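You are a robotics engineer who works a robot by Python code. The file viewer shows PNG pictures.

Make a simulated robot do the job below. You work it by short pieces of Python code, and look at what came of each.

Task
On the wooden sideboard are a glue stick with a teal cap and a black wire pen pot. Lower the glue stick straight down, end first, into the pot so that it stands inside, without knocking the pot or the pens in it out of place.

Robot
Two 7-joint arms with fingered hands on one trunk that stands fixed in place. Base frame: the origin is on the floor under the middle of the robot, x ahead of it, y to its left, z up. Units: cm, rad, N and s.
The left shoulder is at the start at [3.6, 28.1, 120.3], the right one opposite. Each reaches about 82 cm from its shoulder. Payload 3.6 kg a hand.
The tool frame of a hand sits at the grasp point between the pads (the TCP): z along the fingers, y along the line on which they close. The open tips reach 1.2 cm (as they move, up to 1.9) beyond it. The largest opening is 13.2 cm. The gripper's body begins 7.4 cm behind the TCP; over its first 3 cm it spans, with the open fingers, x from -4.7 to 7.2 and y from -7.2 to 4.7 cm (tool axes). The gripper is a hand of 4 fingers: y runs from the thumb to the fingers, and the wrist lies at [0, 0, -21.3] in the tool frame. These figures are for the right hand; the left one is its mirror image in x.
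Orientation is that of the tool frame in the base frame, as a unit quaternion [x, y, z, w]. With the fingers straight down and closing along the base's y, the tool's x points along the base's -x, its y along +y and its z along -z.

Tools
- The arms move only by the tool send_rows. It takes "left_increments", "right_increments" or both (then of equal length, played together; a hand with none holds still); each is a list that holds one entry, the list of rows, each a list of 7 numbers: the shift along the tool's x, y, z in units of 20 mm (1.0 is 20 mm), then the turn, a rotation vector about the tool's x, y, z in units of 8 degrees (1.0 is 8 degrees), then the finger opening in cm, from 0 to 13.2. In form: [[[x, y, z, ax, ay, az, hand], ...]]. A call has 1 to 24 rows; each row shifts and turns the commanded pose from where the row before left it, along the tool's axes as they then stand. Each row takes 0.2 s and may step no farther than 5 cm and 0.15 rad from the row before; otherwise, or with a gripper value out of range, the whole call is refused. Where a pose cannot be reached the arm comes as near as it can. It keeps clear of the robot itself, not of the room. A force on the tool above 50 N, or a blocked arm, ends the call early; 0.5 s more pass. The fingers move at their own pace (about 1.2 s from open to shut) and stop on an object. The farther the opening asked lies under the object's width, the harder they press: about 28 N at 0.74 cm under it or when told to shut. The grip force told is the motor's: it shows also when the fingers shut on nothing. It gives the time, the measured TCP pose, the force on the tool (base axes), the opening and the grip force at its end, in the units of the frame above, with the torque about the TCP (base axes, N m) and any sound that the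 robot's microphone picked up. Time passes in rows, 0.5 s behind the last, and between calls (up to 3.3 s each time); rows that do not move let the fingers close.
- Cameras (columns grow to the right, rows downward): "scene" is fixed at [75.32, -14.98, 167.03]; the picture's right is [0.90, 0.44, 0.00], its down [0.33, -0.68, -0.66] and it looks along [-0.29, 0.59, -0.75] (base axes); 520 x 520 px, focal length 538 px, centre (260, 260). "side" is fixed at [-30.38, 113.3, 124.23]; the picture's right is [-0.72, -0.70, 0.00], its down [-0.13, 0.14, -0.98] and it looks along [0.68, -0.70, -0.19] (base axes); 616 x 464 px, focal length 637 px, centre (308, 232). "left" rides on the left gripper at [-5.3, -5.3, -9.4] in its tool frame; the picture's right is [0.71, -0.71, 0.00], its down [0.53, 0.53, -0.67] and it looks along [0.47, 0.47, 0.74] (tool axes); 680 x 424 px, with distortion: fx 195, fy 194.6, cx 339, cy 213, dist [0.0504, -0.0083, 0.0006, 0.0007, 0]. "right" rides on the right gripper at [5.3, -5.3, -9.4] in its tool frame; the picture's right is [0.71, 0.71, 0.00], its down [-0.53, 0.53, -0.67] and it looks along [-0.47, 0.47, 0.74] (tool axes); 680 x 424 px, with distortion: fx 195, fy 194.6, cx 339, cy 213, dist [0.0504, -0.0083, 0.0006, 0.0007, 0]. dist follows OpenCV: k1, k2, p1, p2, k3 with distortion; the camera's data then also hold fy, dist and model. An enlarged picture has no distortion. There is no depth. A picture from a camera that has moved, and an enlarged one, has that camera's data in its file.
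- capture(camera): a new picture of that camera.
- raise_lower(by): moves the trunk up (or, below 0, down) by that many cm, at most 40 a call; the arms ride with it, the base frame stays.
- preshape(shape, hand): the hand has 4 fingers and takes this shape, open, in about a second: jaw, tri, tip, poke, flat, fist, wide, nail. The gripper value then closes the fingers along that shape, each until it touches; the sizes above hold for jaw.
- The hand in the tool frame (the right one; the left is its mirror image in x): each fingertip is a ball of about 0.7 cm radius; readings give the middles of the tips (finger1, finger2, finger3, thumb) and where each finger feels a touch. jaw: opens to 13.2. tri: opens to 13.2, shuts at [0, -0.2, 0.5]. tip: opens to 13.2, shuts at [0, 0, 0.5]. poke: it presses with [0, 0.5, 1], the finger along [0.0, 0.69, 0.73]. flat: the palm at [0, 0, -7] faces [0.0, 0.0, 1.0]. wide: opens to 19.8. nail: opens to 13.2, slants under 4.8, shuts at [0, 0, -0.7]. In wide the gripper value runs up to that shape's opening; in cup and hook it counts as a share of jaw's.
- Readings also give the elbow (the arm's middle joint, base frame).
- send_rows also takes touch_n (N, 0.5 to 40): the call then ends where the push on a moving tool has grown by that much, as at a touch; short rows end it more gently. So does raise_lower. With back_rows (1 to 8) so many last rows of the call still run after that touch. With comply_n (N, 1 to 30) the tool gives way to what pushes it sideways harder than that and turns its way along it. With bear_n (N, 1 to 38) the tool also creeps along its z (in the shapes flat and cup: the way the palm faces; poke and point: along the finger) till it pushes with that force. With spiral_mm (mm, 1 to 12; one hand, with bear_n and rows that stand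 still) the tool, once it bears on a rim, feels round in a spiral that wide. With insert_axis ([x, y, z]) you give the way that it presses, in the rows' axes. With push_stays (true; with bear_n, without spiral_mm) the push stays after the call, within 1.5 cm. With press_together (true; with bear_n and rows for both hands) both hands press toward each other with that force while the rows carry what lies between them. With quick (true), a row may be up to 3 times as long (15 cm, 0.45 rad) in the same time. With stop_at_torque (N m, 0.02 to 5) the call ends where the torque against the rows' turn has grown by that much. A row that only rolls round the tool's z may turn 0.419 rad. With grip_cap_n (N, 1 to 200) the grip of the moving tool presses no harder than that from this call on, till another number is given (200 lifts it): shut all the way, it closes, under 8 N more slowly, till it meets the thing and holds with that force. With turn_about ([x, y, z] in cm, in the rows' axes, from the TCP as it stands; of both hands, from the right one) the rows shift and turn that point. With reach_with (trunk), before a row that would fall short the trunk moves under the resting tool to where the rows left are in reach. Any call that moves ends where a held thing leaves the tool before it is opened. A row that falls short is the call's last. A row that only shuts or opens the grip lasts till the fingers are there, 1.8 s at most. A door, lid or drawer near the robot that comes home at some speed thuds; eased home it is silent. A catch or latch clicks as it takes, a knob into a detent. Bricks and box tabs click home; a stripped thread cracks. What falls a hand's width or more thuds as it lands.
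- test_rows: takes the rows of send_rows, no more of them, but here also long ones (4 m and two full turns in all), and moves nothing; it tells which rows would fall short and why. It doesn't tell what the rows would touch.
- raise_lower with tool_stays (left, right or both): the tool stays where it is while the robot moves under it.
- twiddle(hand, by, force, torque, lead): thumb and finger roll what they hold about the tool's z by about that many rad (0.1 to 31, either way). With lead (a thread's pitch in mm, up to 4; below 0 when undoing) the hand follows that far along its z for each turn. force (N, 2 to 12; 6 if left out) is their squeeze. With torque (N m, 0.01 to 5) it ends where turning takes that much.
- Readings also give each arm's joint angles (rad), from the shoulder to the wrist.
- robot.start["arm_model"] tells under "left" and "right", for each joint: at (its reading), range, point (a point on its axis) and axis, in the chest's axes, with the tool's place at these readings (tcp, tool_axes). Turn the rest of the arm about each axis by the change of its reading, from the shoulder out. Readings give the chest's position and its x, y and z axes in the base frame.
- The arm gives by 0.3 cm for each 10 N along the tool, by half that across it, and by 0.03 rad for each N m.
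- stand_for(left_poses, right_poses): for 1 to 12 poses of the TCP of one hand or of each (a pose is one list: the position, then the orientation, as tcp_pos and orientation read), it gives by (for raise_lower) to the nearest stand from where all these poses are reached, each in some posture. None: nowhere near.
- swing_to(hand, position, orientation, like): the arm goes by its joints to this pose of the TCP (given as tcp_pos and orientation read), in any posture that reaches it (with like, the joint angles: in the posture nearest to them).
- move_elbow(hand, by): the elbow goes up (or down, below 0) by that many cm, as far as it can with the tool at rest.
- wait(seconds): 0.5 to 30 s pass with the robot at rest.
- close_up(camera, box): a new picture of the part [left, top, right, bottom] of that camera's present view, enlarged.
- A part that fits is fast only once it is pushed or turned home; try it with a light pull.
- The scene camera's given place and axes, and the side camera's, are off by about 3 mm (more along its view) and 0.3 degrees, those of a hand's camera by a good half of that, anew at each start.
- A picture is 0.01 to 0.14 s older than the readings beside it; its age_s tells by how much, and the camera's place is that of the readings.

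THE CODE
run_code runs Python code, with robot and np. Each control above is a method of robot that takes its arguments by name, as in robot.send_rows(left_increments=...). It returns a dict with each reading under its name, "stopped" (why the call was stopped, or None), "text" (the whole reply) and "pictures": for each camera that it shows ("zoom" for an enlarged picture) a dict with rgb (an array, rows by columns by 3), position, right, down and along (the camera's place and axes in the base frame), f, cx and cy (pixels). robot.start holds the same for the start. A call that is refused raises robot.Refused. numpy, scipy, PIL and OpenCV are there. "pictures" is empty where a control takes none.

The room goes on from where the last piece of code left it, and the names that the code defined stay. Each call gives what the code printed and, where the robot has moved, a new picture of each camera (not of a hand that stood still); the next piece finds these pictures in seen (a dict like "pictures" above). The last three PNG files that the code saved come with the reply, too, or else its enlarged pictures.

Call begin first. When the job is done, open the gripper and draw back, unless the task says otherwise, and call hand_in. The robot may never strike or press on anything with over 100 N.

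Request:
begin()

```text
The code runs in /workdir/runs/start0.
t: 0.0
left_tcp_pos: [33.7, 49.01, 115.89]
left_orientation: [0.001, 1.0, -0.001, 0.0]
left_contact_force: [-1.2, 0.0, -0.1]
left_wrist_torque: [-0.01, 0.01, -0.04]
left_grip_width: 13.19
left_grip_force: 0.2
left_shape: jaw
left_fingertips: [[-7.34, 0.02, 0.49], [-0.02, 7.33, 0.51], [7.34, -0.04, 0.49], [0.01, -7.29, 0.47]]
left_joint angles: [0.661, 1.831, -0.291, 1.873, -1.201, 1.808, -1.147]
left_elbow: [7.52, 58.03, 129.6]
right_tcp_pos: [41.73, 3.73, 117.76]
right_orientation: [0.0, 1.0, 0.0, 0.0]
right_contact_force: [-0.5, -0.3, 0.5]
right_wrist_torque: [-0.01, -0.02, 0.02]
right_grip_width: 13.18
right_grip_force: 0.1
right_shape: jaw
right_fingertips: [[7.15, 0.04, 0.5], [0.02, 7.16, 0.47], [-7.18, -0.01, 0.44], [-0.03, -7.29, 0.49]]
right_joint angles: [1.789, 0.284, -0.946, 1.281, 1.67, -1.925, -0.161]
right_elbow: [34.77, -22.21, 128.83]
trunk travel left (down, up): [-47.5, 20.1]
chest position: [0.36, -0.0, 119.76]
chest axes: [[0.9999, 0.0002, -0.0155], [-0.0002, 1.0, -0.0001], [0.0155, 0.0001, 0.9999]]
at 0 s; pictures: scene, right, left, side
```

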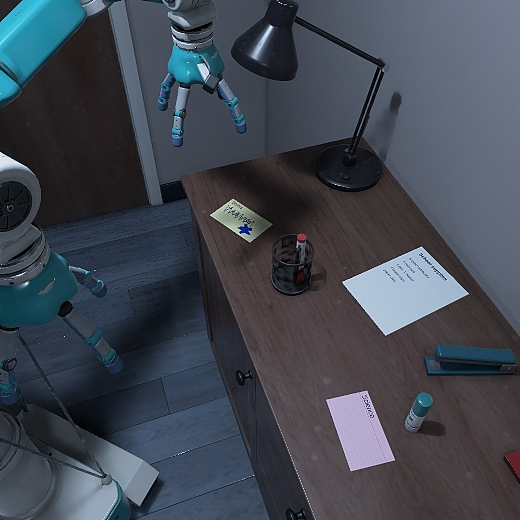

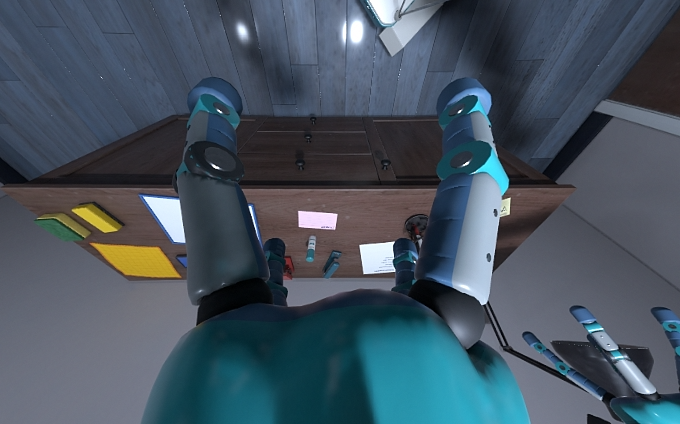

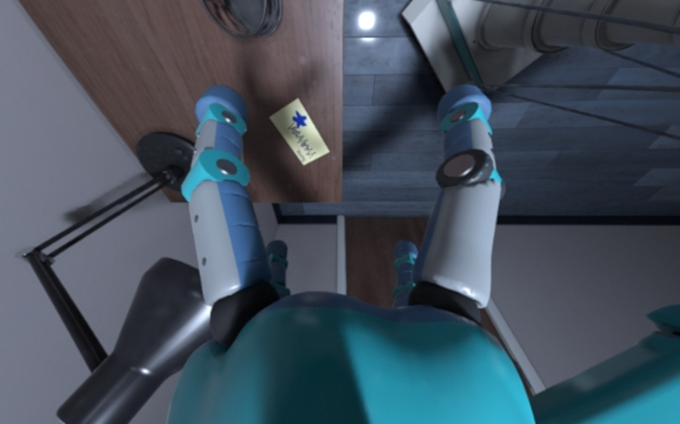

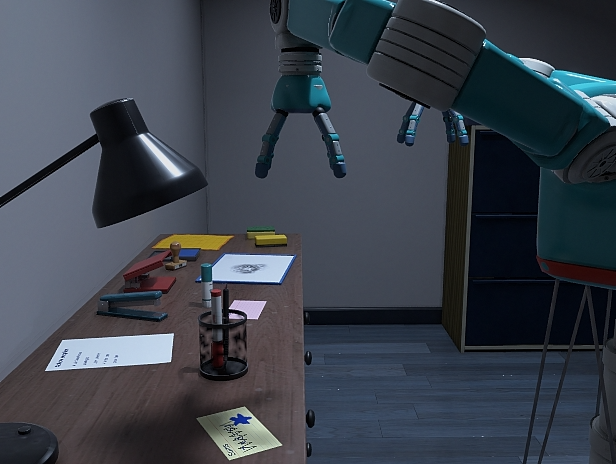

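```python
import numpy as np
from PIL import Image
print(robot.start.keys())
for k,v in robot.start['pictures'].items():
    print(k,{a:(b if a!='rgb' else b.shape) for a,b in v.items()})
print(robot.start['arm_model'])
z1=robot.close_up(camera='scene',box=[247,220,337,310])
z2=robot.close_up(camera='scene',box=[375,370,465,460])
z3=robot.close_up(camera='side',box=[160,255,290,390])
for z in (z1,z2,z3):
    print({a:(b if a!='rgb' else b.shape) for a,b in z['pictures']['zoom'].items()})
```

```text
dict_keys(['stopped', 'text', 't', 'left_tcp_pos', 'left_orientation', 'left_contact_force', 'left_wrist_torque', 'left_grip_width', 'left_grip_force', 'left_shape', 'left_fingertips', 'left_joint angles', 'left_elbow', 'right_tcp_pos', 'right_orientation', 'right_contact_force', 'right_wrist_torque', 'right_grip_width', 'right_grip_force', 'right_shape', 'right_fingertips', 'right_joint angles', 'right_elbow', 'trunk travel left (down, up)', 'chest position', 'chest axes', 'pictures', 'arm_model'])
scene {'position': array([ 75.32, -14.98, 167.03]), 'right': array([0.9002, 0.4355, 0.    ]), 'down': array([ 0.328 , -0.678 , -0.6579]), 'along': array([-0.2865,  0.5922, -0.7531]), 'f': 538.3, 'cx': 260.0, 'cy': 260.0, 'age_s': 0.077, 'rgb': (520, 520, 3)}
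right {'position': array([ 36.4 ,  -1.49, 127.15]), 'right': array([-0.7073,  0.707 ,  0.0017]), 'down': array([0.5268, 0.5255, 0.6681]), 'along': array([ 0.4714,  0.4734, -0.7441]), 'f': 195.0, 'cx': 339.0, 'cy': 213.0, 'fy': 194.6, 'dist': array([ 0.0504, -0.0083,  0.0006,  0.0007,  0.    ]), 'model': 'radial', 'age_s': 0.031, 'rgb': (424, 680, 3)}
left {'position': array([ 38.99,  43.72, 125.31]), 'right': array([-0.7077, -0.7065,  0.0021]), 'down': array([-0.5244,  0.5274,  0.6686]), 'along': array([-0.4734,  0.472 , -0.7437]), 'f': 195.0, 'cx': 339.0, 'cy': 213.0, 'fy': 194.6, 'dist': array([ 0.0504, -0.0083,  0.0006,  0.0007,  0.    ]), 'model': 'radial', 'age_s': 0.029, 'rgb': (424, 680, 3)}
side {'position': array([-30.38, 113.3 , 124.23]), 'right': array([-0.7162, -0.6979,  0.    ]), 'down': array([-0.1347,  0.1382, -0.9812]), 'along': array([ 0.6848, -0.7027, -0.193 ]), 'f': 637.4, 'cx': 308.0, 'cy': 232.0, 'age_s': 0.106, 'rgb': (464, 616, 3)}
{'left': {'at': [0.66218, 1.8312, -0.29112, 1.87239, -1.20131, 1.80868, -1.14755], 'range': [[-1.15192, 2.96706], [-0.40143, 2.56563], [-2.56563, 2.56563], [0.03491, 2.51327], [-2.86234, 2.86234], [-2.00713, 2.00713], [-3.00197, 3.00197]], 'point': [[1.91, 21.45, 0.15], [3.14, 28.13, 0.56], [3.37, 37.15, 3.04], [6.61, 57.85, 9.85], [15.62, 56.76, 13.18], [32.9, 48.94, 18.07], [32.98, 48.94, 12.57]], 'axis': [[0.0002, -0.9553, -0.2956], [0.7883, -0.1817, 0.5879], [-0.0241, -0.9638, -0.2656], [0.3627, 0.2391, -0.9007], [-0.8824, 0.399, -0.2494], [0.4105, 0.9118, 0.0065], [-0.0157, 0.0, 0.9999]], 'slides': [False, False, False, False, False, False, False], 'tcp': [33.23, 48.94, -3.22], 'tool_axes': [[-0.9999, -0.0003, -0.0157], [-0.0003, 1.0, 0.0], [0.0157, 0.0, -0.9999]]}, 'right': {'at': [1.78966, 0.28449, -0.94527, 1.28125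, 1.67028, -1.9251, -0.16127], 'range': [[-1.15192, 2.96706], [-0.40143, 2.56563], [-2.56563, 2.56563], [0.03491, 2.51327], [-2.86234, 2.86234], [-2.00713, 2.00713], [-3.00197, 3.00197]], 'point': [[1.91, -21.47, 0.15], [3.87, -27.55, 2.49], [13.0, -26.81, 4.39], [33.91, -22.34, 9.72], [38.09, -14.37, 13.26], [40.93, 3.76, 20.1], [41.01, 3.76, 14.6]], 'axis': [[-0.0002, -0.9554, 0.2955], [0.2178, -0.2884, -0.9324], [0.9759, 0.0789, 0.2035], [-0.1678, -0.3249, 0.9307], [0.145, 0.9257, 0.3493], [0.9869, -0.1604, 0.0153], [0.0155, 0.0001, -0.9999]], 'slides': [False, False, False, False, False, False, False], 'tcp': [41.26, 3.76, -1.19], 'tool_axes': [[-0.9999, -0.0002, -0.0155], [-0.0002, 1.0, 0.0001], [0.0155, 0.0001, -0.9999]]}}
{'position': array([ 75.32, -14.98, 167.03]), 'right': array([0.9002, 0.4355, 0.    ]), 'down': array([ 0.328 , -0.678 , -0.6579]), 'along': array([-0.2865,  0.5922, -0.7531]), 'f': 3109.9, 'cx': 75.1, 'cy': 231.1, 'age_s': 0.077, 'rgb': (520, 520, 3)}
{'position': array([ 75.32, -14.98, 167.03]), 'right': array([0.9002, 0.4355, 0.    ]), 'down': array([ 0.328 , -0.678 , -0.6579]), 'along': array([-0.2865,  0.5922, -0.7531]), 'f': 3109.9, 'cx': -664.4, 'cy': -635.6, 'age_s': 0.077, 'rgb': (520, 520, 3)}
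{'position': array([-30.38, 113.3 , 124.23]), 'right': array([-0.7162, -0.6979,  0.    ]), 'down': array([-0.1347,  0.1382, -0.9812]), 'along': array([ 0.6848, -0.7027, -0.193 ]), 'f': 2190.8, 'cx': 593.3, 'cy': -79.1, 'age_s': 0.106, 'rgb': (464, 616, 3)}
at 0 s; pictures: 002_zoom.png, 003_zoom.png, 004_zoom.png
```

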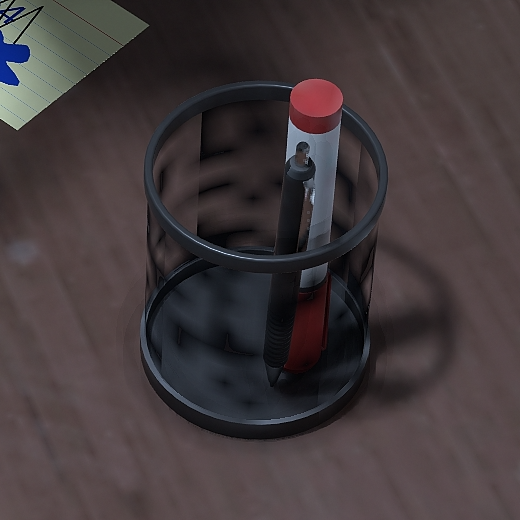

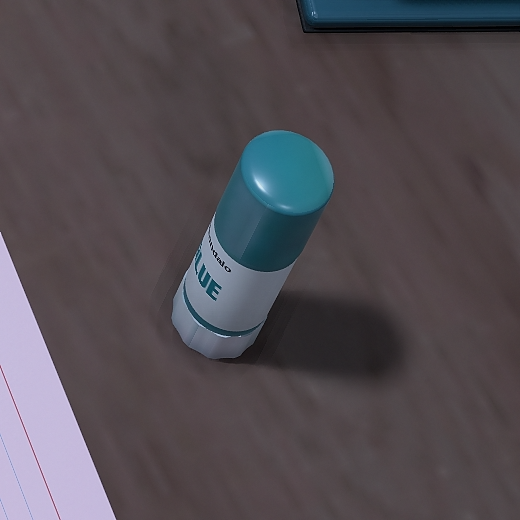

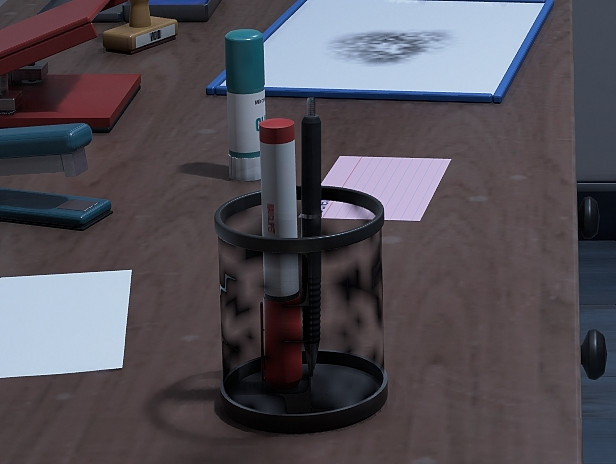

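```python
import cv2
from scipy.spatial.transform import Rotation as Rot
np.set_printoptions(precision=2,suppress=True)
def ray(c,u,v):
    if 'dist' in c and c.get('dist') is not None:
        K=np.array([[c['f'],0,c['cx']],[0,c.get('fy',c['f']),c['cy']],[0,0,1]])
        x,y=cv2.undistortPoints(np.array([[[u,v]]],float),K,np.array(c['dist']))[0,0]
    else:
        x=(u-c['cx'])/c['f']; y=(v-c['cy'])/c['f']
    d=x*np.array(c['right'])+y*np.array(c['down'])+np.array(c['along'])
    return np.array(c['position'],float),d/np.linalg.norm(d)
def proj(c,P):
    P=np.atleast_2d(P)-np.array(c['position'])
    X=np.c_[P@c['right'],P@c['down'],P@c['along']]
    if 'dist' in c and c.get('dist') is not None:
        K=np.array([[c['f'],0,c['cx']],[0,c.get('fy',c['f']),c['cy']],[0,0,1]])
        return cv2.projectPoints(X,np.zeros(3),np.zeros(3),K,np.array(c['dist']))[0][:,0]
    return np.c_[X[:,0]/X[:,2]*c['f']+c['cx'],X[:,1]/X[:,2]*c['f']+c['cy']]
def tri(*obs):
    A=np.zeros((3,3));b=np.zeros(3);R=[]
    for c,u,v in obs:
        o,d=ray(c,u,v);M=np.eye(3)-np.outer(d,d);A+=M;b+=M@o;R.append((o,M))
    p=np.linalg.solve(A,b)
    return p,[round(float(np.linalg.norm(M@(p-o))),2) for o,M in R]
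def onz(c,u,v,z):
    o,d=ray(c,u,v);return o+d*(z-o[2])/d[2]
c1,c2,c3=[z['pictures']['zoom'] for z in (z1,z2,z3)]
print('glue top',tri((c2,288,170),(c3,244,34)))
print('glue bot',tri((c2,217,322),(c3,247,175)))
print('marker top',tri((c1,316,97),(c3,277,123)))
print('pen top',tri((c1,303,146),(c3,311,99)))
print('pen tip',tri((c1,273,386),(c3,310,378)))
print('pot rim c',tri((c1,266,172),(c3,300,213)))
print('pot base c',tri((c1,256,345),(c3,303,395)))
z4=robot.close_up(camera='right',box=[280,200,440,290])
z5=robot.close_up(camera='left',box=[180,0,320,90])
```

```text
glue top (array([81.46, 30.89, 89.88]), [0.08, 0.08])
glue bot (array([81.58, 30.91, 80.38]), [0.08, 0.08])
marker top (array([52.05, 50.8 , 94.16]), [0.09, 0.09])
pen top (array([52.69, 48.17, 94.7 ]), [0.08, 0.08])
pen tip (array([51.86, 49.36, 80.64]), [0.1, 0.1])
pot rim c (array([50.55, 50.71, 89.93]), [0.09, 0.09])
pot base c (array([50.55, 50.85, 80.59]), [0.1, 0.1])
at 0 s; pictures: 005_zoom.png, 006_zoom.png
```

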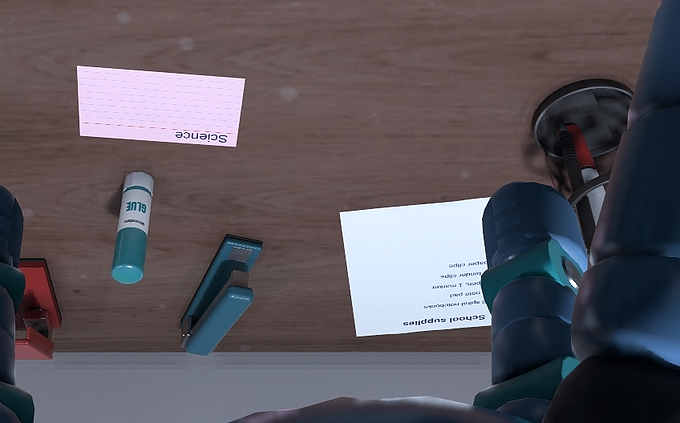

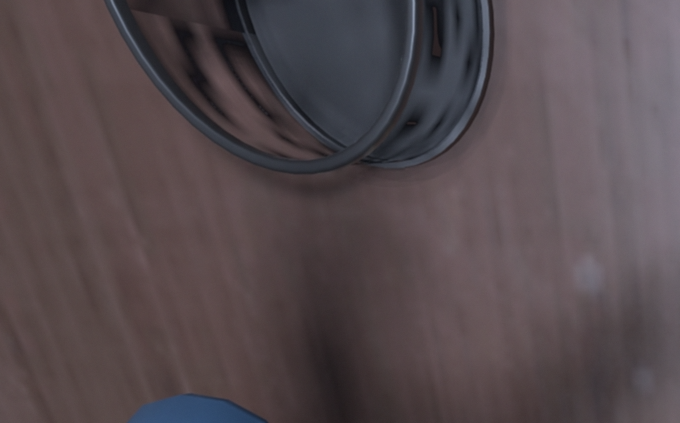

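```python
def ori(yaw_deg,tilt_deg=0,tilt_dir_deg=0):
    # fingers down; y axis = base y rotated by yaw; then tilt the finger direction towards tilt_dir
    R0=Rot.from_quat([0,1,0,0])
    R=Rot.from_euler('z',yaw_deg,degrees=True)*R0
    a=np.radians(tilt_dir_deg)
    d=np.array([np.cos(a),np.sin(a),0]); ax=np.cross([0,0,-1],d)
    return Rot.from_rotvec(ax*np.radians(tilt_deg))*R
for tilt in (0,15,30,45,60):
    R=ori(0,tilt,0)
    for h in ('left','right'):
        try:
            r=robot.stand_for(**{h+'_poses':[[81.5,30.9,89.5]+list(R.as_quat())]})
            print(tilt,h,r['text'])
        except Exception as e: print(tilt,h,e)
```

```text
0 left by: None
0 right by: None
15 left by: None
15 right by: None
30 left by: None
30 right by: None
45 left by: None
45 right by: None
60 left by: -30.0
60 right by: None
at 0 s; pictures: scene, side
```

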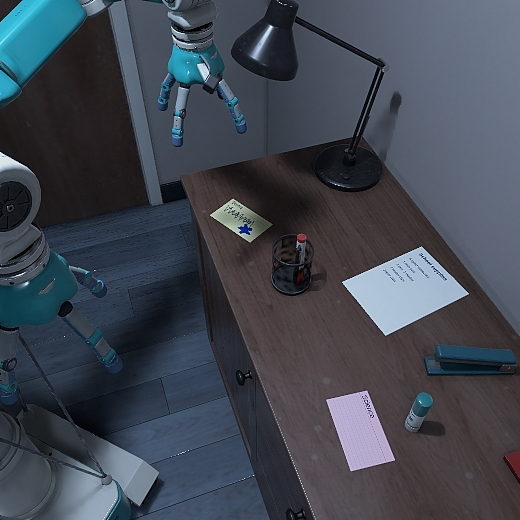

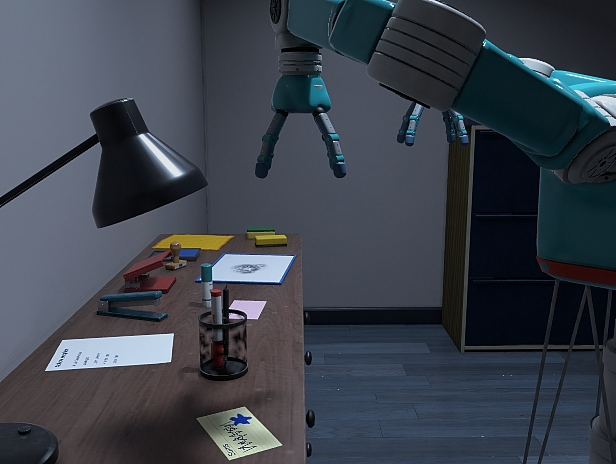

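```python
for tilt in (50,55,60,70,80,90):
    out=[]
    for yaw in (0,90,180,270):
        R=ori(yaw,tilt,0)
        r=robot.stand_for(left_poses=[[81.5,30.9,87.5]+list(R.as_quat())])
        out.append(r['text'].strip())
    print(tilt,out)
for p in ([49,50.8,90],[49,50.8,106],[58,38,90],[62,32,90]):
    out=[]
    for yaw in (0,90,180,270):
        r=robot.stand_for(left_poses=[p+list(ori(yaw).as_quat())])
        out.append(r['text'].strip())
    print(p,out)
sc=robot.start['pictures']['scene']; sd=robot.start['pictures']['side']
for n,(u,v) in dict(cornerFL=(182,177),edge=(313,519),cornerBL=(366,137),back=(519,345),card1=(327,399),card2=(366,391),card3=(394,460),card4=(351,470),paper1=(343,282),paper2=(386,334),paper3=(468,293),paper4=(422,247),stap1=(426,372),stap2=(517,372),lampbase=(348,170)).items():
    print(n,onz(sc,u,v,80.1))
print('shade top',tri((sc,283,3),(sd,112,102)))
print('shade mouth',tri((sc,264,60),(sd,151,203)))
```

```text
50 ['by: None', 'by: None', 'by: None', 'by: None']
55 ['by: -30.0', 'by: -30.0', 'by: -30.0', 'by: -30.0']
60 ['by: -30.0', 'by: -30.0', 'by: -30.0', 'by: -30.0']
70 ['by: -40.0', 'by: -40.0', 'by: -40.0', 'by: -40.0']
80 ['by: -40.0', 'by: -40.0', 'by: -40.0', 'by: -40.0']
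90 ['by: -40.0', 'by: -40.0', 'by: -40.0', 'by: -40.0']
[49, 50.8, 90] ['by: -10.0', 'by: -10.0', 'by: -10.0', 'by: -10.0']
[49, 50.8, 106] ['by: 0.0', 'by: 0.0', 'by: 0.0', 'by: 0.0']
[58, 38, 90] ['by: -10.0', 'by: -10.0', 'by: -10.0', 'by: -10.0']
[62, 32, 90] ['by: None', 'by: None', 'by: None', 'by: None']
cornerFL [12.95 69.55 80.1 ]
edge [72.06 10.12 80.1 ]
cornerBL [ 48.76 105.14  80.1 ]
back [95.45 55.49 80.1 ]
card1 [66.87 29.41 80.1 ]
card2 [72.52 33.85 80.1 ]
card3 [80.5  24.12 80.1 ]
card4 [74.77 19.57 80.1 ]
paper1 [60.35 55.42 80.1 ]
paper2 [72.16 46.95 80.1 ]
paper3 [84.24 63.79 80.1 ]
paper4 [72.55 72.24 80.1 ]
stap1 [81.12 42.2  80.1 ]
stap2 [95.98 49.39 80.1 ]
lampbase [49.07 90.02 80.1 ]
shade top (array([ 35.93,  76.37, 124.47]), [0.33, 0.33])
shade mouth (array([ 33.01,  74.13, 113.45]), [0.09, 0.09])
at 0 s; pictures: scene, side
```

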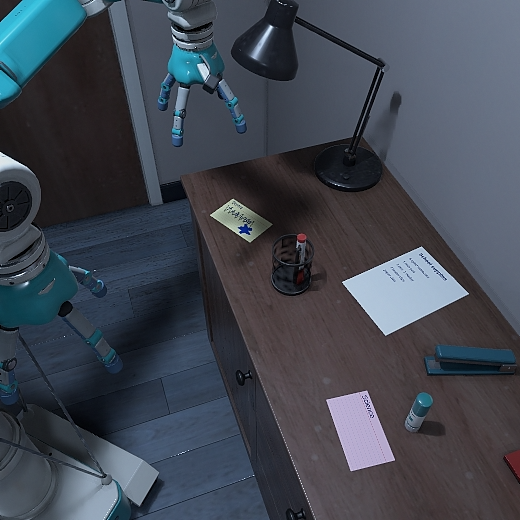

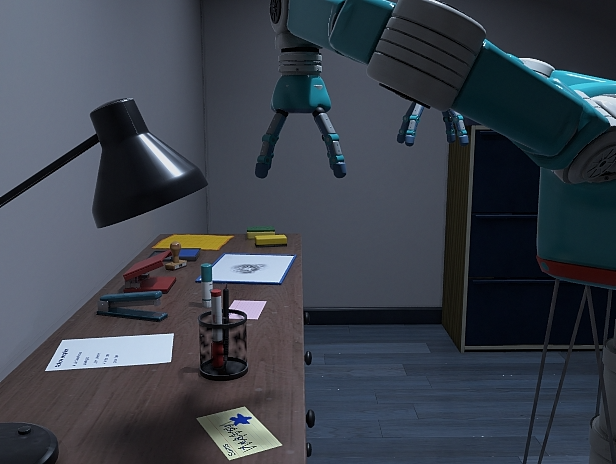

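```python
r=robot.preshape(shape='tip',hand='left'); print(r['text'])
r=robot.send_rows(left_increments=[[[0,0,0,0,0,0,2.4]]*2]); print(r['text'])
z=robot.close_up(camera='side',box=[200,40,400,200])
z=robot.close_up(camera='scene',box=[130,20,280,170])
```

```text
t: 0.9
left_tcp_pos: [33.67, 49.05, 115.83]
left_orientation: [0.001, 1.0, -0.001, -0.001]
left_contact_force: [0.3, 0.6, -0.6]
left_wrist_torque: [-0.04, 0.02, -0.01]
left_grip_width: 13.19
left_grip_force: 0.1
left_shape: tip
left_fingertips: [[-9.42, 0.07, -0.85], [-0.02, 7.33, 0.51], [9.39, 0.04, -0.83], [0.01, -7.29, 0.47]]
left_joint angles: [0.661, 1.831, -0.291, 1.874, -1.203, 1.808, -1.147]
left_elbow: [7.52, 58.03, 129.6]
right_tcp_pos: [41.74, 3.76, 117.7]
right_orientation: [0.0, 1.0, 0.0, -0.001]
right_contact_force: [0.5, -0.3, -0.3]
right_wrist_torque: [0.0, -0.01, 0.0]
right_grip_width: 13.18
right_grip_force: 0.1
right_shape: jaw
right_fingertips: [[7.15, 0.04, 0.5], [0.02, 7.16, 0.47], [-7.18, -0.01, 0.44], [-0.03, -7.29, 0.49]]
right_joint angles: [1.787, 0.286, -0.946, 1.283, 1.67, -1.925, -0.161]
right_elbow: [34.57, -22.37, 128.73]
trunk travel left (down, up): [-47.5, 20.1]
chest position: [0.36, -0.0, 119.76]
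chest axes: [[0.9999, 0.0002, -0.0156], [-0.0002, 1.0, -0.0001], [0.0156, 0.0001, 0.9999]]
t: 4.5
left_tcp_pos: [33.62, 49.01, 116.11]
left_orientation: [0.001, 1.0, -0.001, 0.0]
left_contact_force: [0.1, -1.2, 0.4]
left_mean force: [-0.02, 0.0, 0.05]
left_wrist_torque: [-0.02, -0.04, 0.02]
left_grip_width: 2.38
left_grip_force: 0.0
left_shape: tip
left_fingertips: [[-9.0, -0.01, -0.46], [-0.03, 1.86, 0.51], [9.22, -0.03, -0.47], [-0.03, -1.9, 0.48]]
left_joint angles: [0.665, 1.833, -0.29, 1.871, -1.199, 1.813, -1.148]
left_elbow: [6.95, 57.67, 129.68]
right_tcp_pos: [41.73, 3.76, 117.7]
right_orientation: [0.0, 1.0, 0.0, -0.001]
right_contact_force: [-0.7, -0.4, 0.5]
right_mean force: [0.04, 0.04, -0.03]
right_wrist_torque: [-0.03, 0.0, -0.02]
right_grip_width: 13.18
right_grip_force: 0.2
right_shape: jaw
right_fingertips: [[7.15, 0.04, 0.5], [0.02, 7.16, 0.47], [-7.18, -0.01, 0.44], [-0.03, -7.29, 0.49]]
right_joint angles: [1.787, 0.286, -0.946, 1.283, 1.67, -1.925, -0.161]
right_elbow: [34.57, -22.37, 128.73]
left joints allow a turn about the tool's z of: [1.92, -4.014]
trunk travel left (down, up): [-47.5, 20.1]
chest position: [0.36, -0.0, 119.76]
chest axes: [[0.9999, 0.0001, -0.0155], [-0.0001, 1.0, 0.0], [0.0155, 0.0, 0.9999]]
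at 5 s; pictures: scene, left, side, 061_zoom.png, 062_zoom.png
```

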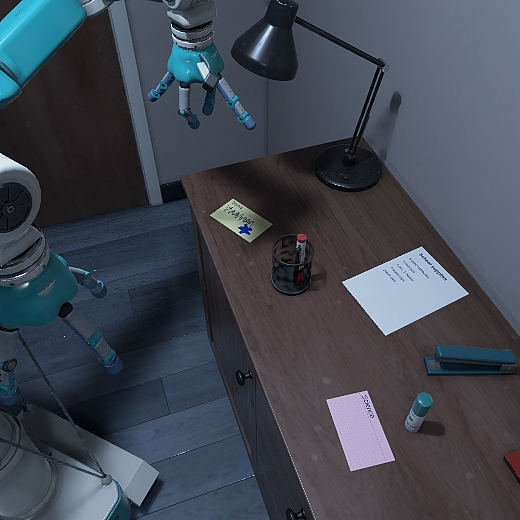

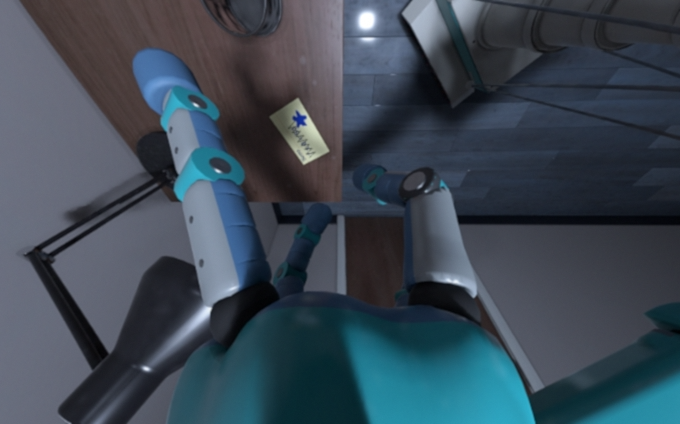

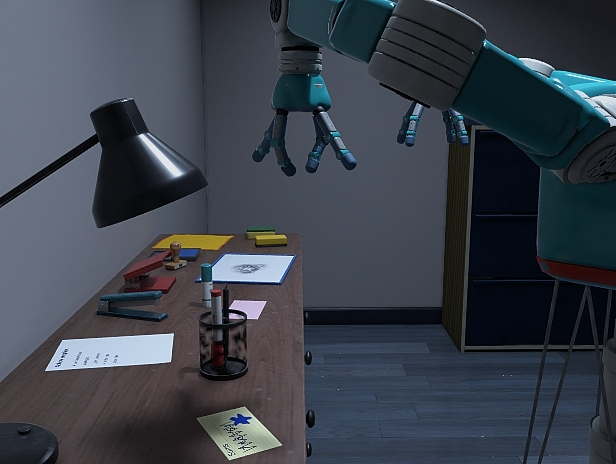

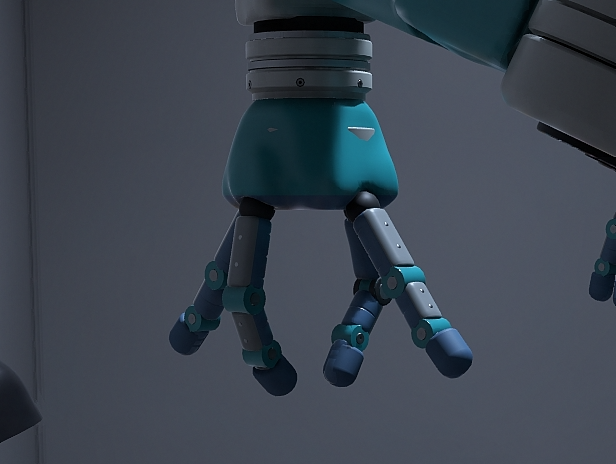

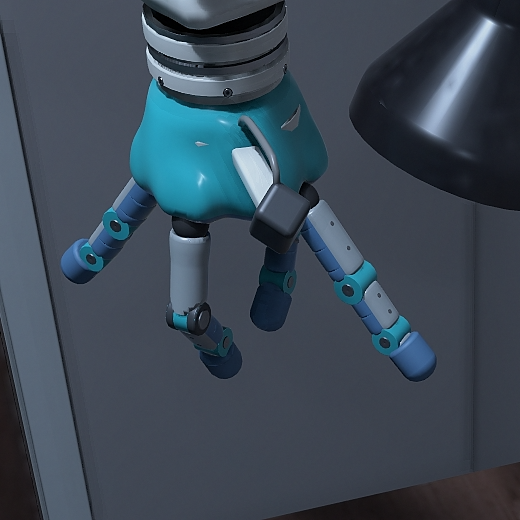

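```python
S={'r':r}
def brief(r,h='left'):
    S['r']=r
    ks=[k for k in r if k.startswith(h) or k in('stopped','t','chest position','trunk travel left (down, up)') or 'sound' in k or 'touch' in k]
    print({k:r[k] for k in ks})
    extra=[l for l in r['text'].split('\n') if not l.startswith(('left_','right_','t:','chest','trunk travel'))]
    if extra: print('  ',extra)
def pose(h='left'):
    r=S['r']; return np.array(r[h+'_tcp_pos'],float),Rot.from_quat(r[h+'_orientation'])
def plan(p0,R0,p1,R1,grip,step=2.0,astep=0.1,n=None):
    p1=np.array(p1,float)
    rv=(R0.inv()*R1).as_rotvec()
    if n is None: n=max(1,int(np.ceil(max(np.linalg.norm(p1-p0)/step,np.linalg.norm(rv)/astep))))
    rows=[];R=R0
    for i in range(n):
        d=R.inv().apply((p1-p0)/n)/2.0
        rows.append([float(x) for x in list(d)+list(rv/n/np.radians(8))+[grip]])
        R=R*Rot.from_rotvec(rv/n)
    return rows
def go(p1,R1=None,grip=None,h='left',step=2.0,astep=0.1,test=False,**kw):
    p0,R0=pose(h)
    if R1 is None: R1=R0
    if grip is None: grip=S['grip']
    rows=plan(p0,R0,p1,R1,grip,step,astep)
    if test:
        rows=plan(p0,R0,p1,R1,grip,n=min(len(rows),24))
        t=robot.test_rows(**{h+'_increments':[rows]}); print(t['text']); return t
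    S['grip']=grip
    for i in range(0,len(rows),24):
        r=robot.send_rows(**{h+'_increments':[rows[i:i+24]]},**kw)
        S['r']=r
        if r['stopped']: break
    brief(r,h); return r
S['grip']=2.4
r=robot.raise_lower(by=-10); brief(r); print(r['chest axes'], r['right_tcp_pos'])
go([44,49,103],ori(0),test=True)
```

```text
{'stopped': None, 't': 6.4, 'left_tcp_pos': [33.63, 48.81, 106.11], 'left_orientation': [0.001, 1.0, -0.001, 0.0], 'left_contact_force': [0.2, -0.2, -0.1], 'left_wrist_torque': [0.0, -0.02, 0.01], 'left_grip_width': 2.38, 'left_grip_force': 0.0, 'left_shape': 'tip', 'left_fingertips': [[-9.2, 0.02, -0.66], [-0.03, 1.86, 0.51], [9.12, -0.01, -0.65], [-0.03, -1.9, 0.48]], 'left_joint angles': [0.501, 1.936, -0.157, 1.883, -1.133, 1.73, -1.182], 'left_elbow': [6.4, 56.96, 121.86], 'trunk travel left (down, up)': [-37.5, 30.1], 'chest position': [1.1, -0.01, 109.86]}
[[0.9988, 0.0001, -0.0492], [-0.0001, 1.0, 0.0001], [0.0492, -0.0001, 0.9988]] [41.68, 3.84, 107.86]
every row is in reach
left fingertips at the last pose, as now bent (base frame): [[53.2, 49.2, 103.5], [44.0, 51.1, 102.4], [34.8, 49.1, 103.5], [44.0, 47.3, 102.4]]
at 6 s; pictures: scene, right, left, side
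```

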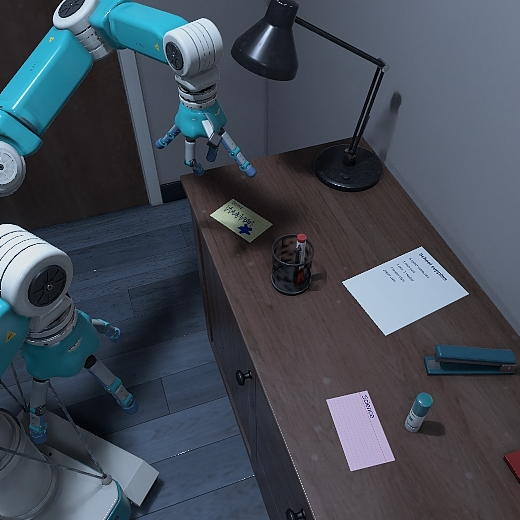

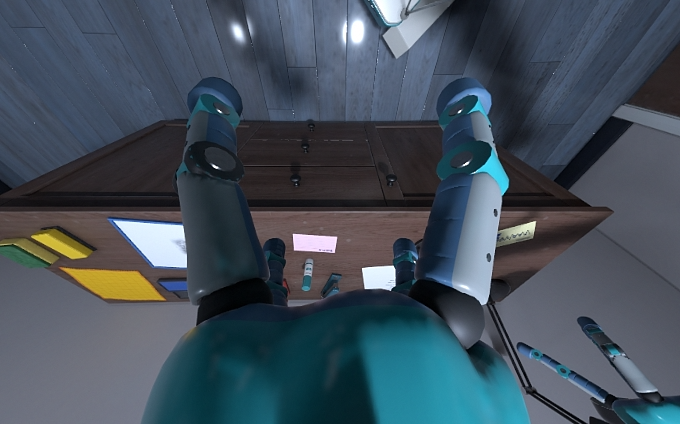

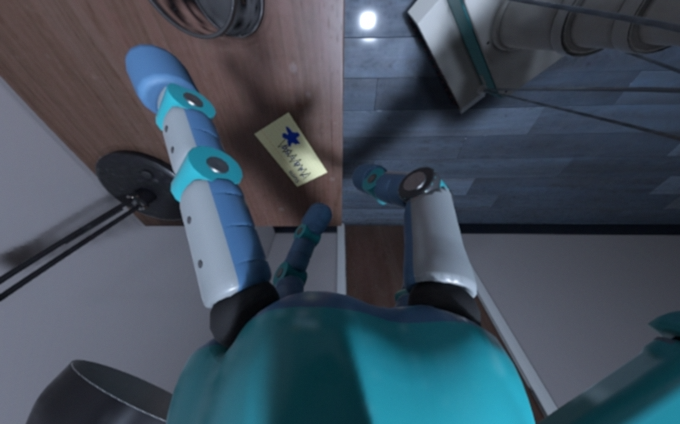

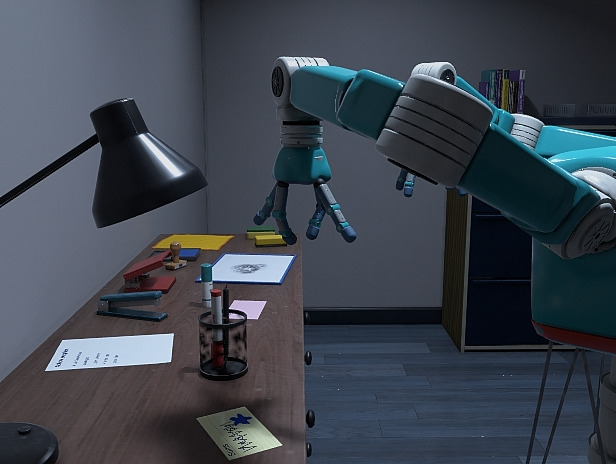

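```python
r=go([49,50.8,102],ori(0))
zz=robot.close_up(camera='left',box=[240,20,460,170])
cA=zz['pictures']['zoom']
print({a:(b if a!='rgb' else b.shape) for a,b in cA.items()})
```

```text
{'stopped': None, 't': 8.6, 'left_tcp_pos': [49.05, 50.87, 101.79], 'left_orientation': [0.0, 1.0, 0.0, -0.001], 'left_contact_force': [0.4, -0.1, 1.1], 'left_wrist_torque': [-0.01, -0.02, 0.02], 'left_grip_width': 2.38, 'left_grip_force': 0.1, 'left_shape': 'tip', 'left_fingertips': [[-9.2, 0.02, -0.66], [-0.03, 1.86, 0.51], [9.12, -0.01, -0.65], [-0.03, -1.9, 0.48]], 'left_joint angles': [1.253, 1.384, -0.827, 1.309, -1.545, 1.871, -1.346], 'left_elbow': [21.85, 54.09, 114.71], "left joints allow a turn about the tool's z of": [1.571, -4.363], 'trunk travel left (down, up)': [-37.5, 30.1], 'chest position': [1.15, 0.0, 109.71]}
   ["left joints allow a turn about the tool's z of: [1.571, -4.363]"]
{'position': array([ 54.28,  45.47, 111.33]), 'right': array([-0.71, -0.71,  0.  ]), 'down': array([-0.52,  0.53,  0.67]), 'along': array([-0.47,  0.47, -0.74]), 'f': 572.6, 'cx': 309.3, 'cy': 547.4, 'age_s': 0.029, 'rgb': (423, 680, 3)}
at 9 s; pictures: scene, left, side, 068_zoom.png
```

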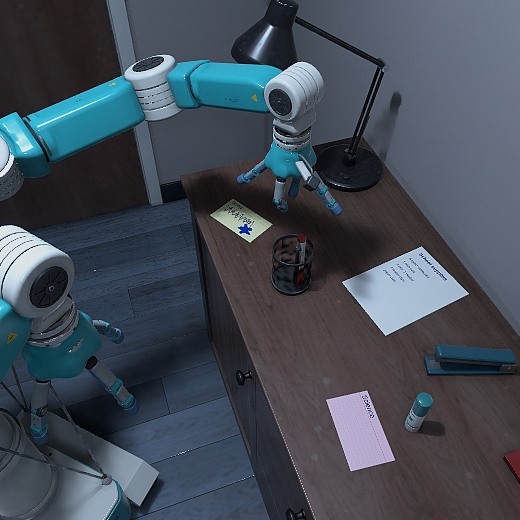

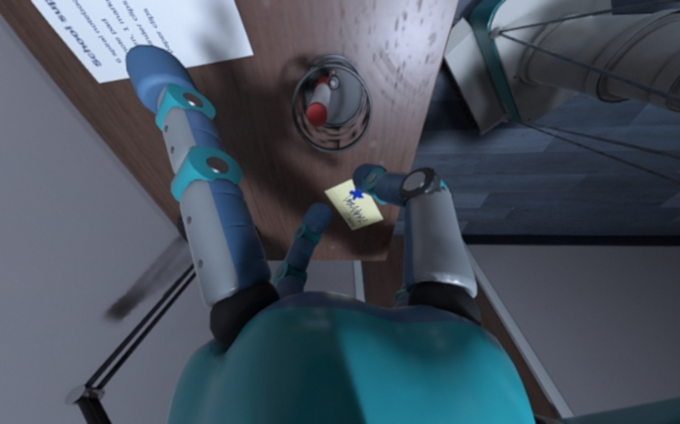

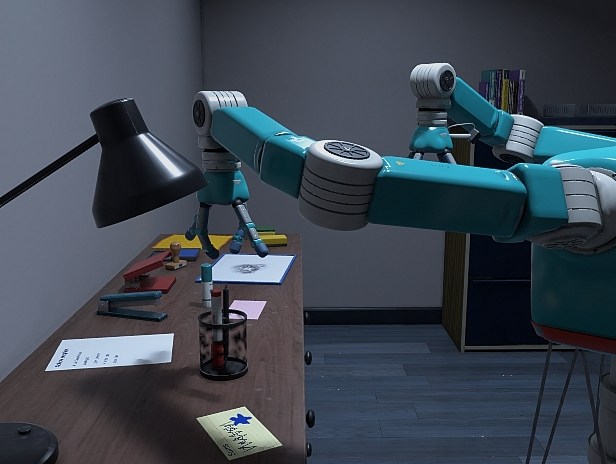

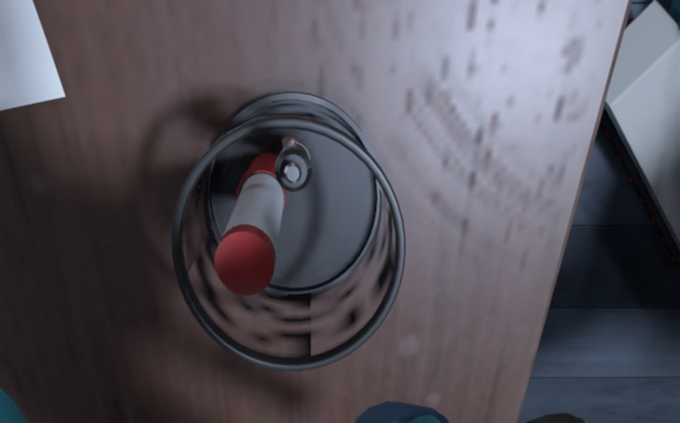

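```python
from scipy.optimize import least_squares
print('marker top',tri((c1,316,97),(c3,277,123),(cA,245,262)), onz(cA,245,262,94.16))
print('pen top',tri((c1,303,146),(c3,311,99),(cA,292,172)), onz(cA,292,172,94.7))
print('paper corner',tri((sc,343,282),(cA,65,97)))
def circ(c,r,z,n=200):
    a=np.linspace(0,2*np.pi,n); return np.c_[c[0]+r*np.cos(a),c[1]+r*np.sin(a),np.full(n,z)]
def overlay(c,curves,name,scale=2,pts=(),gamma=0.7):
    im=cv2.resize((255*(c['rgb']/255.)**gamma).astype(np.uint8),None,fx=scale,fy=scale,interpolation=cv2.INTER_CUBIC)
    cols=[(0,255,0),(255,255,0),(255,0,255),(0,255,255),(255,128,0),(255,255,255)]
    for i,P in enumerate(curves):
        for u,v in proj(c,P)[::4]:
            if abs(u)<5000 and abs(v)<5000: cv2.circle(im,(int(round(u*scale)),int(round(v*scale))),1,cols[i%6],-1)
    for P in pts:
        u,v=proj(c,P)[0]; cv2.drawMarker(im,(int(round(u*scale)),int(round(v*scale))),(255,0,0),cv2.MARKER_CROSS,12,1)
    Image.fromarray(im).save(name)
pc=(50.55,50.78)
cv=[circ(pc,4.05,89.9),circ(pc,3.65,89.9),circ(pc,4.05,80.1),circ((52.05,50.8),0.87,94.16)]
overlay(cA,cv,'oA.png');overlay(c1,cv,'o1.png');overlay(c3,cv,'o3.png')
```

```text
marker top (array([52.18, 50.45, 94.17]), [0.32, 0.18, 0.37]) [52.15 50.08 94.16]
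pen top (array([52.79, 47.86, 94.74]), [0.27, 0.18, 0.32]) [52.74 47.55 94.7 ]
paper corner (array([60.28, 54.2 , 81.25]), [0.37, 0.37])
at 9 s; pictures: oA.png, o1.png, o3.png
```

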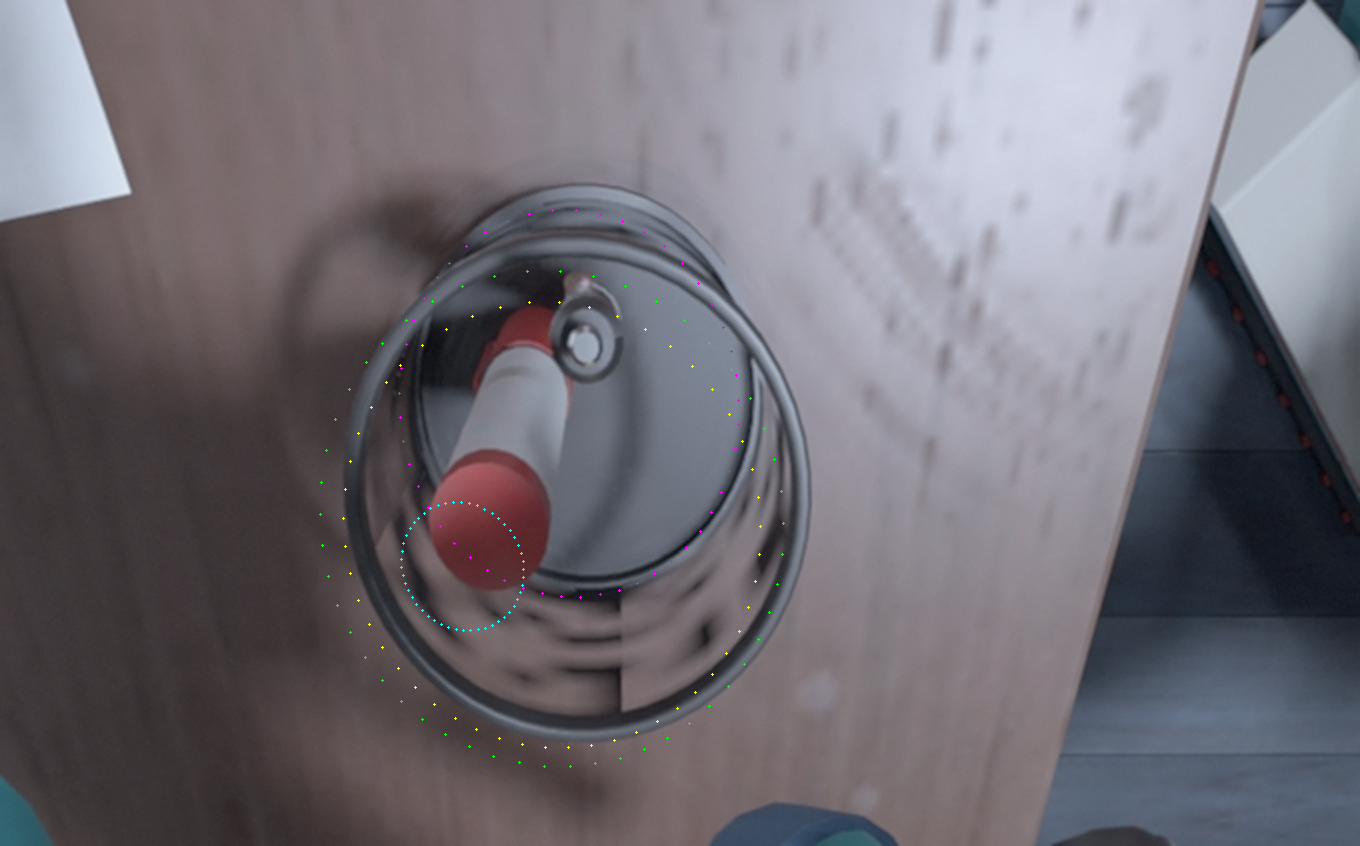

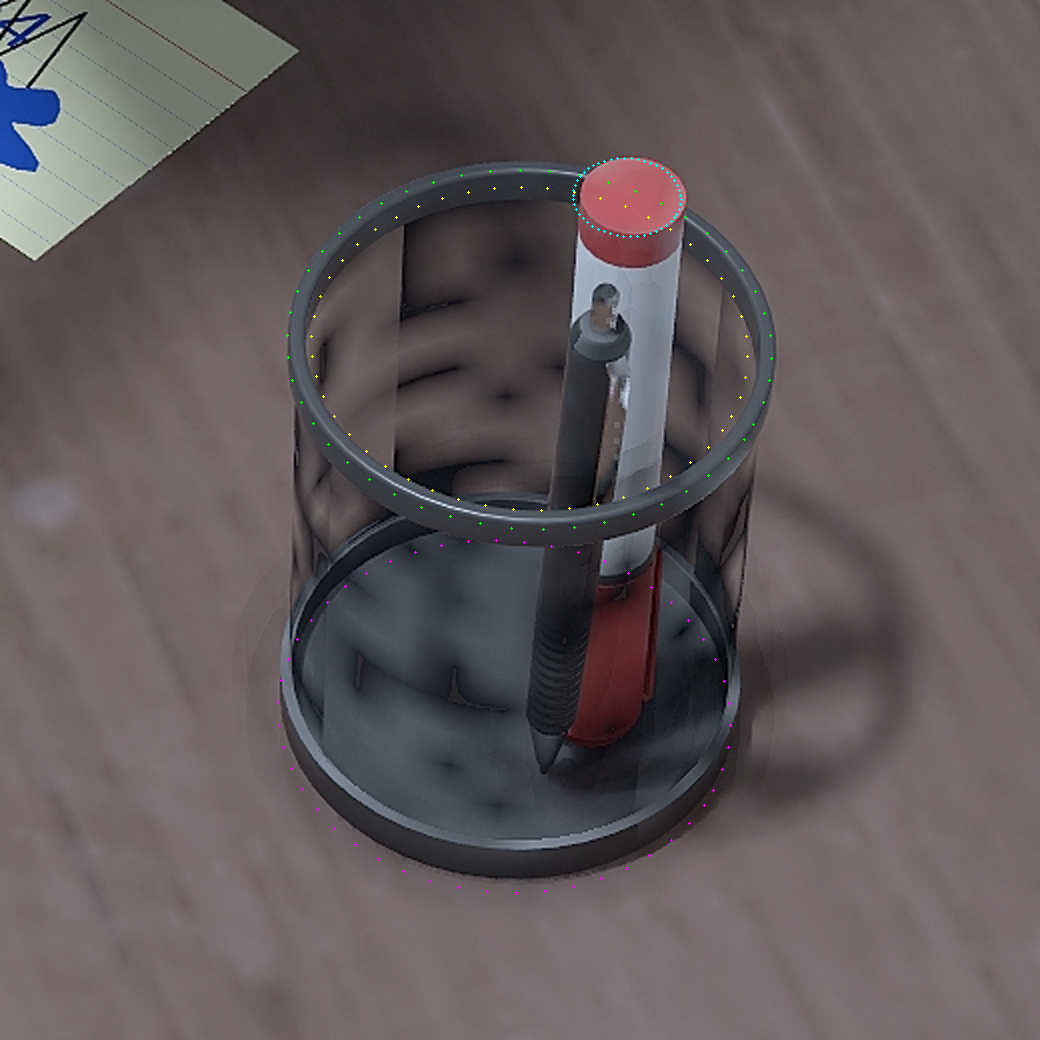

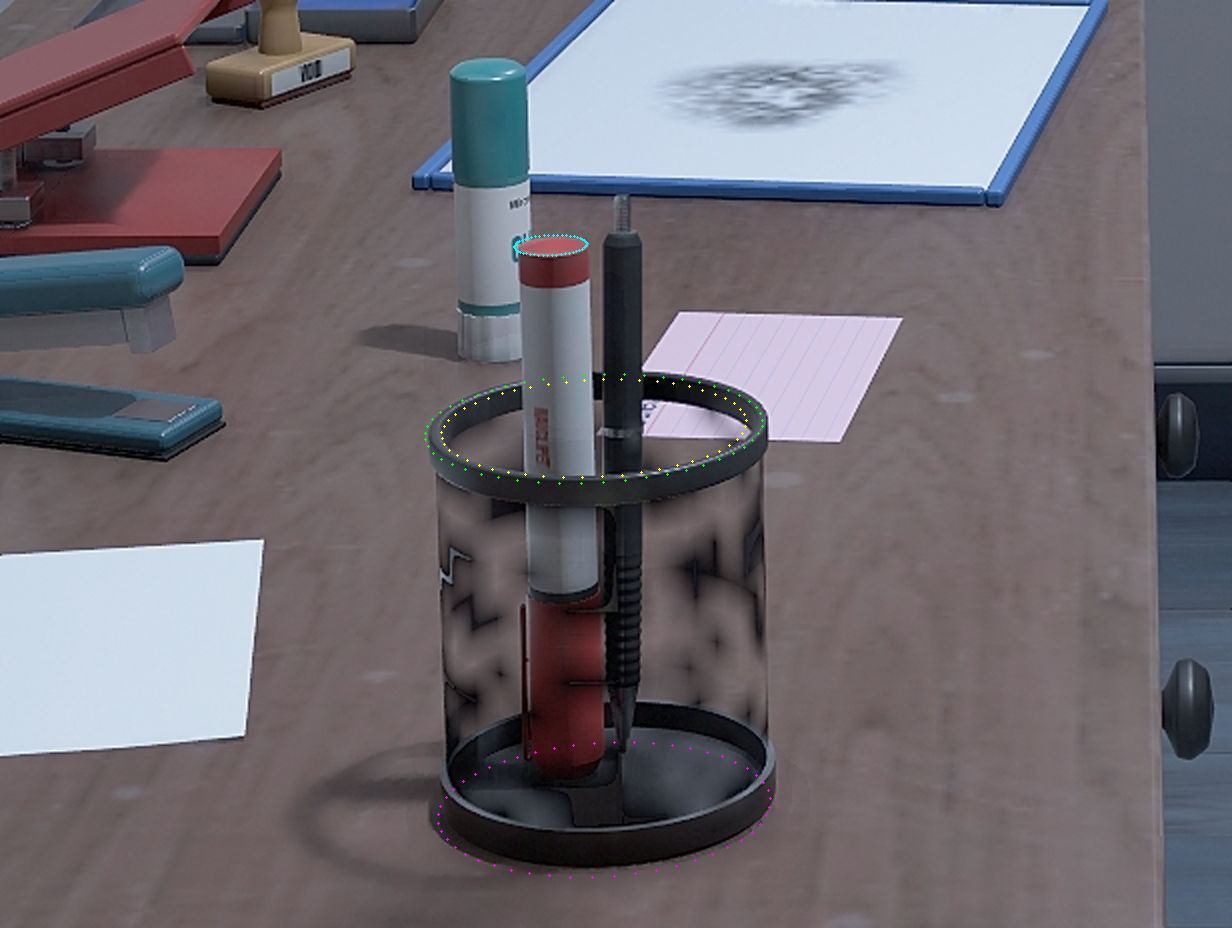

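```python
def tips(h='left'):
    p,R=pose(h); return p+R.apply(np.array(S['r'][h+'_fingertips']))
def ball(c,P,r=0.7):
    d=np.array(P)-c['position'];d/=np.linalg.norm(d)
    e1=np.cross(d,[0,0,1.]);e1/=np.linalg.norm(e1);e2=np.cross(d,e1)
    a=np.linspace(0,2*np.pi,120)
    return P+r*(np.outer(np.cos(a),e1)+np.outer(np.sin(a),e2))
def zoom_at(cam,P,half,aspect=None):
    c=robot.capture(camera=cam)['pictures'][cam]
    u,v=proj(c,P)[0];H,W=c['rgb'].shape[:2]
    hw=half;hh=half*H/W
    u=min(max(u,hw),W-hw);v=min(max(v,hh),H-hh)
    return robot.close_up(camera=cam,box=[int(u-hw),int(v-hh),int(u+hw),int(v+hh)])['pictures']['zoom']
T=tips();print(T)
cs=zoom_at('scene',pose()[0]+[0,0,2],62);cd=zoom_at('side',pose()[0]+[0,0,2],62)
overlay(cs,[ball(cs,t) for t in T],'o1.png');overlay(cd,[ball(cd,t) for t in T],'o3.png')
cl=seen['left'];overlay(cl,[ball(cl,t) for t in T],'oA.png')
```

```text
[[ 58.25  50.89 102.43]
 [ 49.08  52.73 101.28]
 [ 39.93  50.86 102.46]
 [ 49.08  48.97 101.31]]
at 9 s; pictures: o1.png, o3.png, oA.png
```

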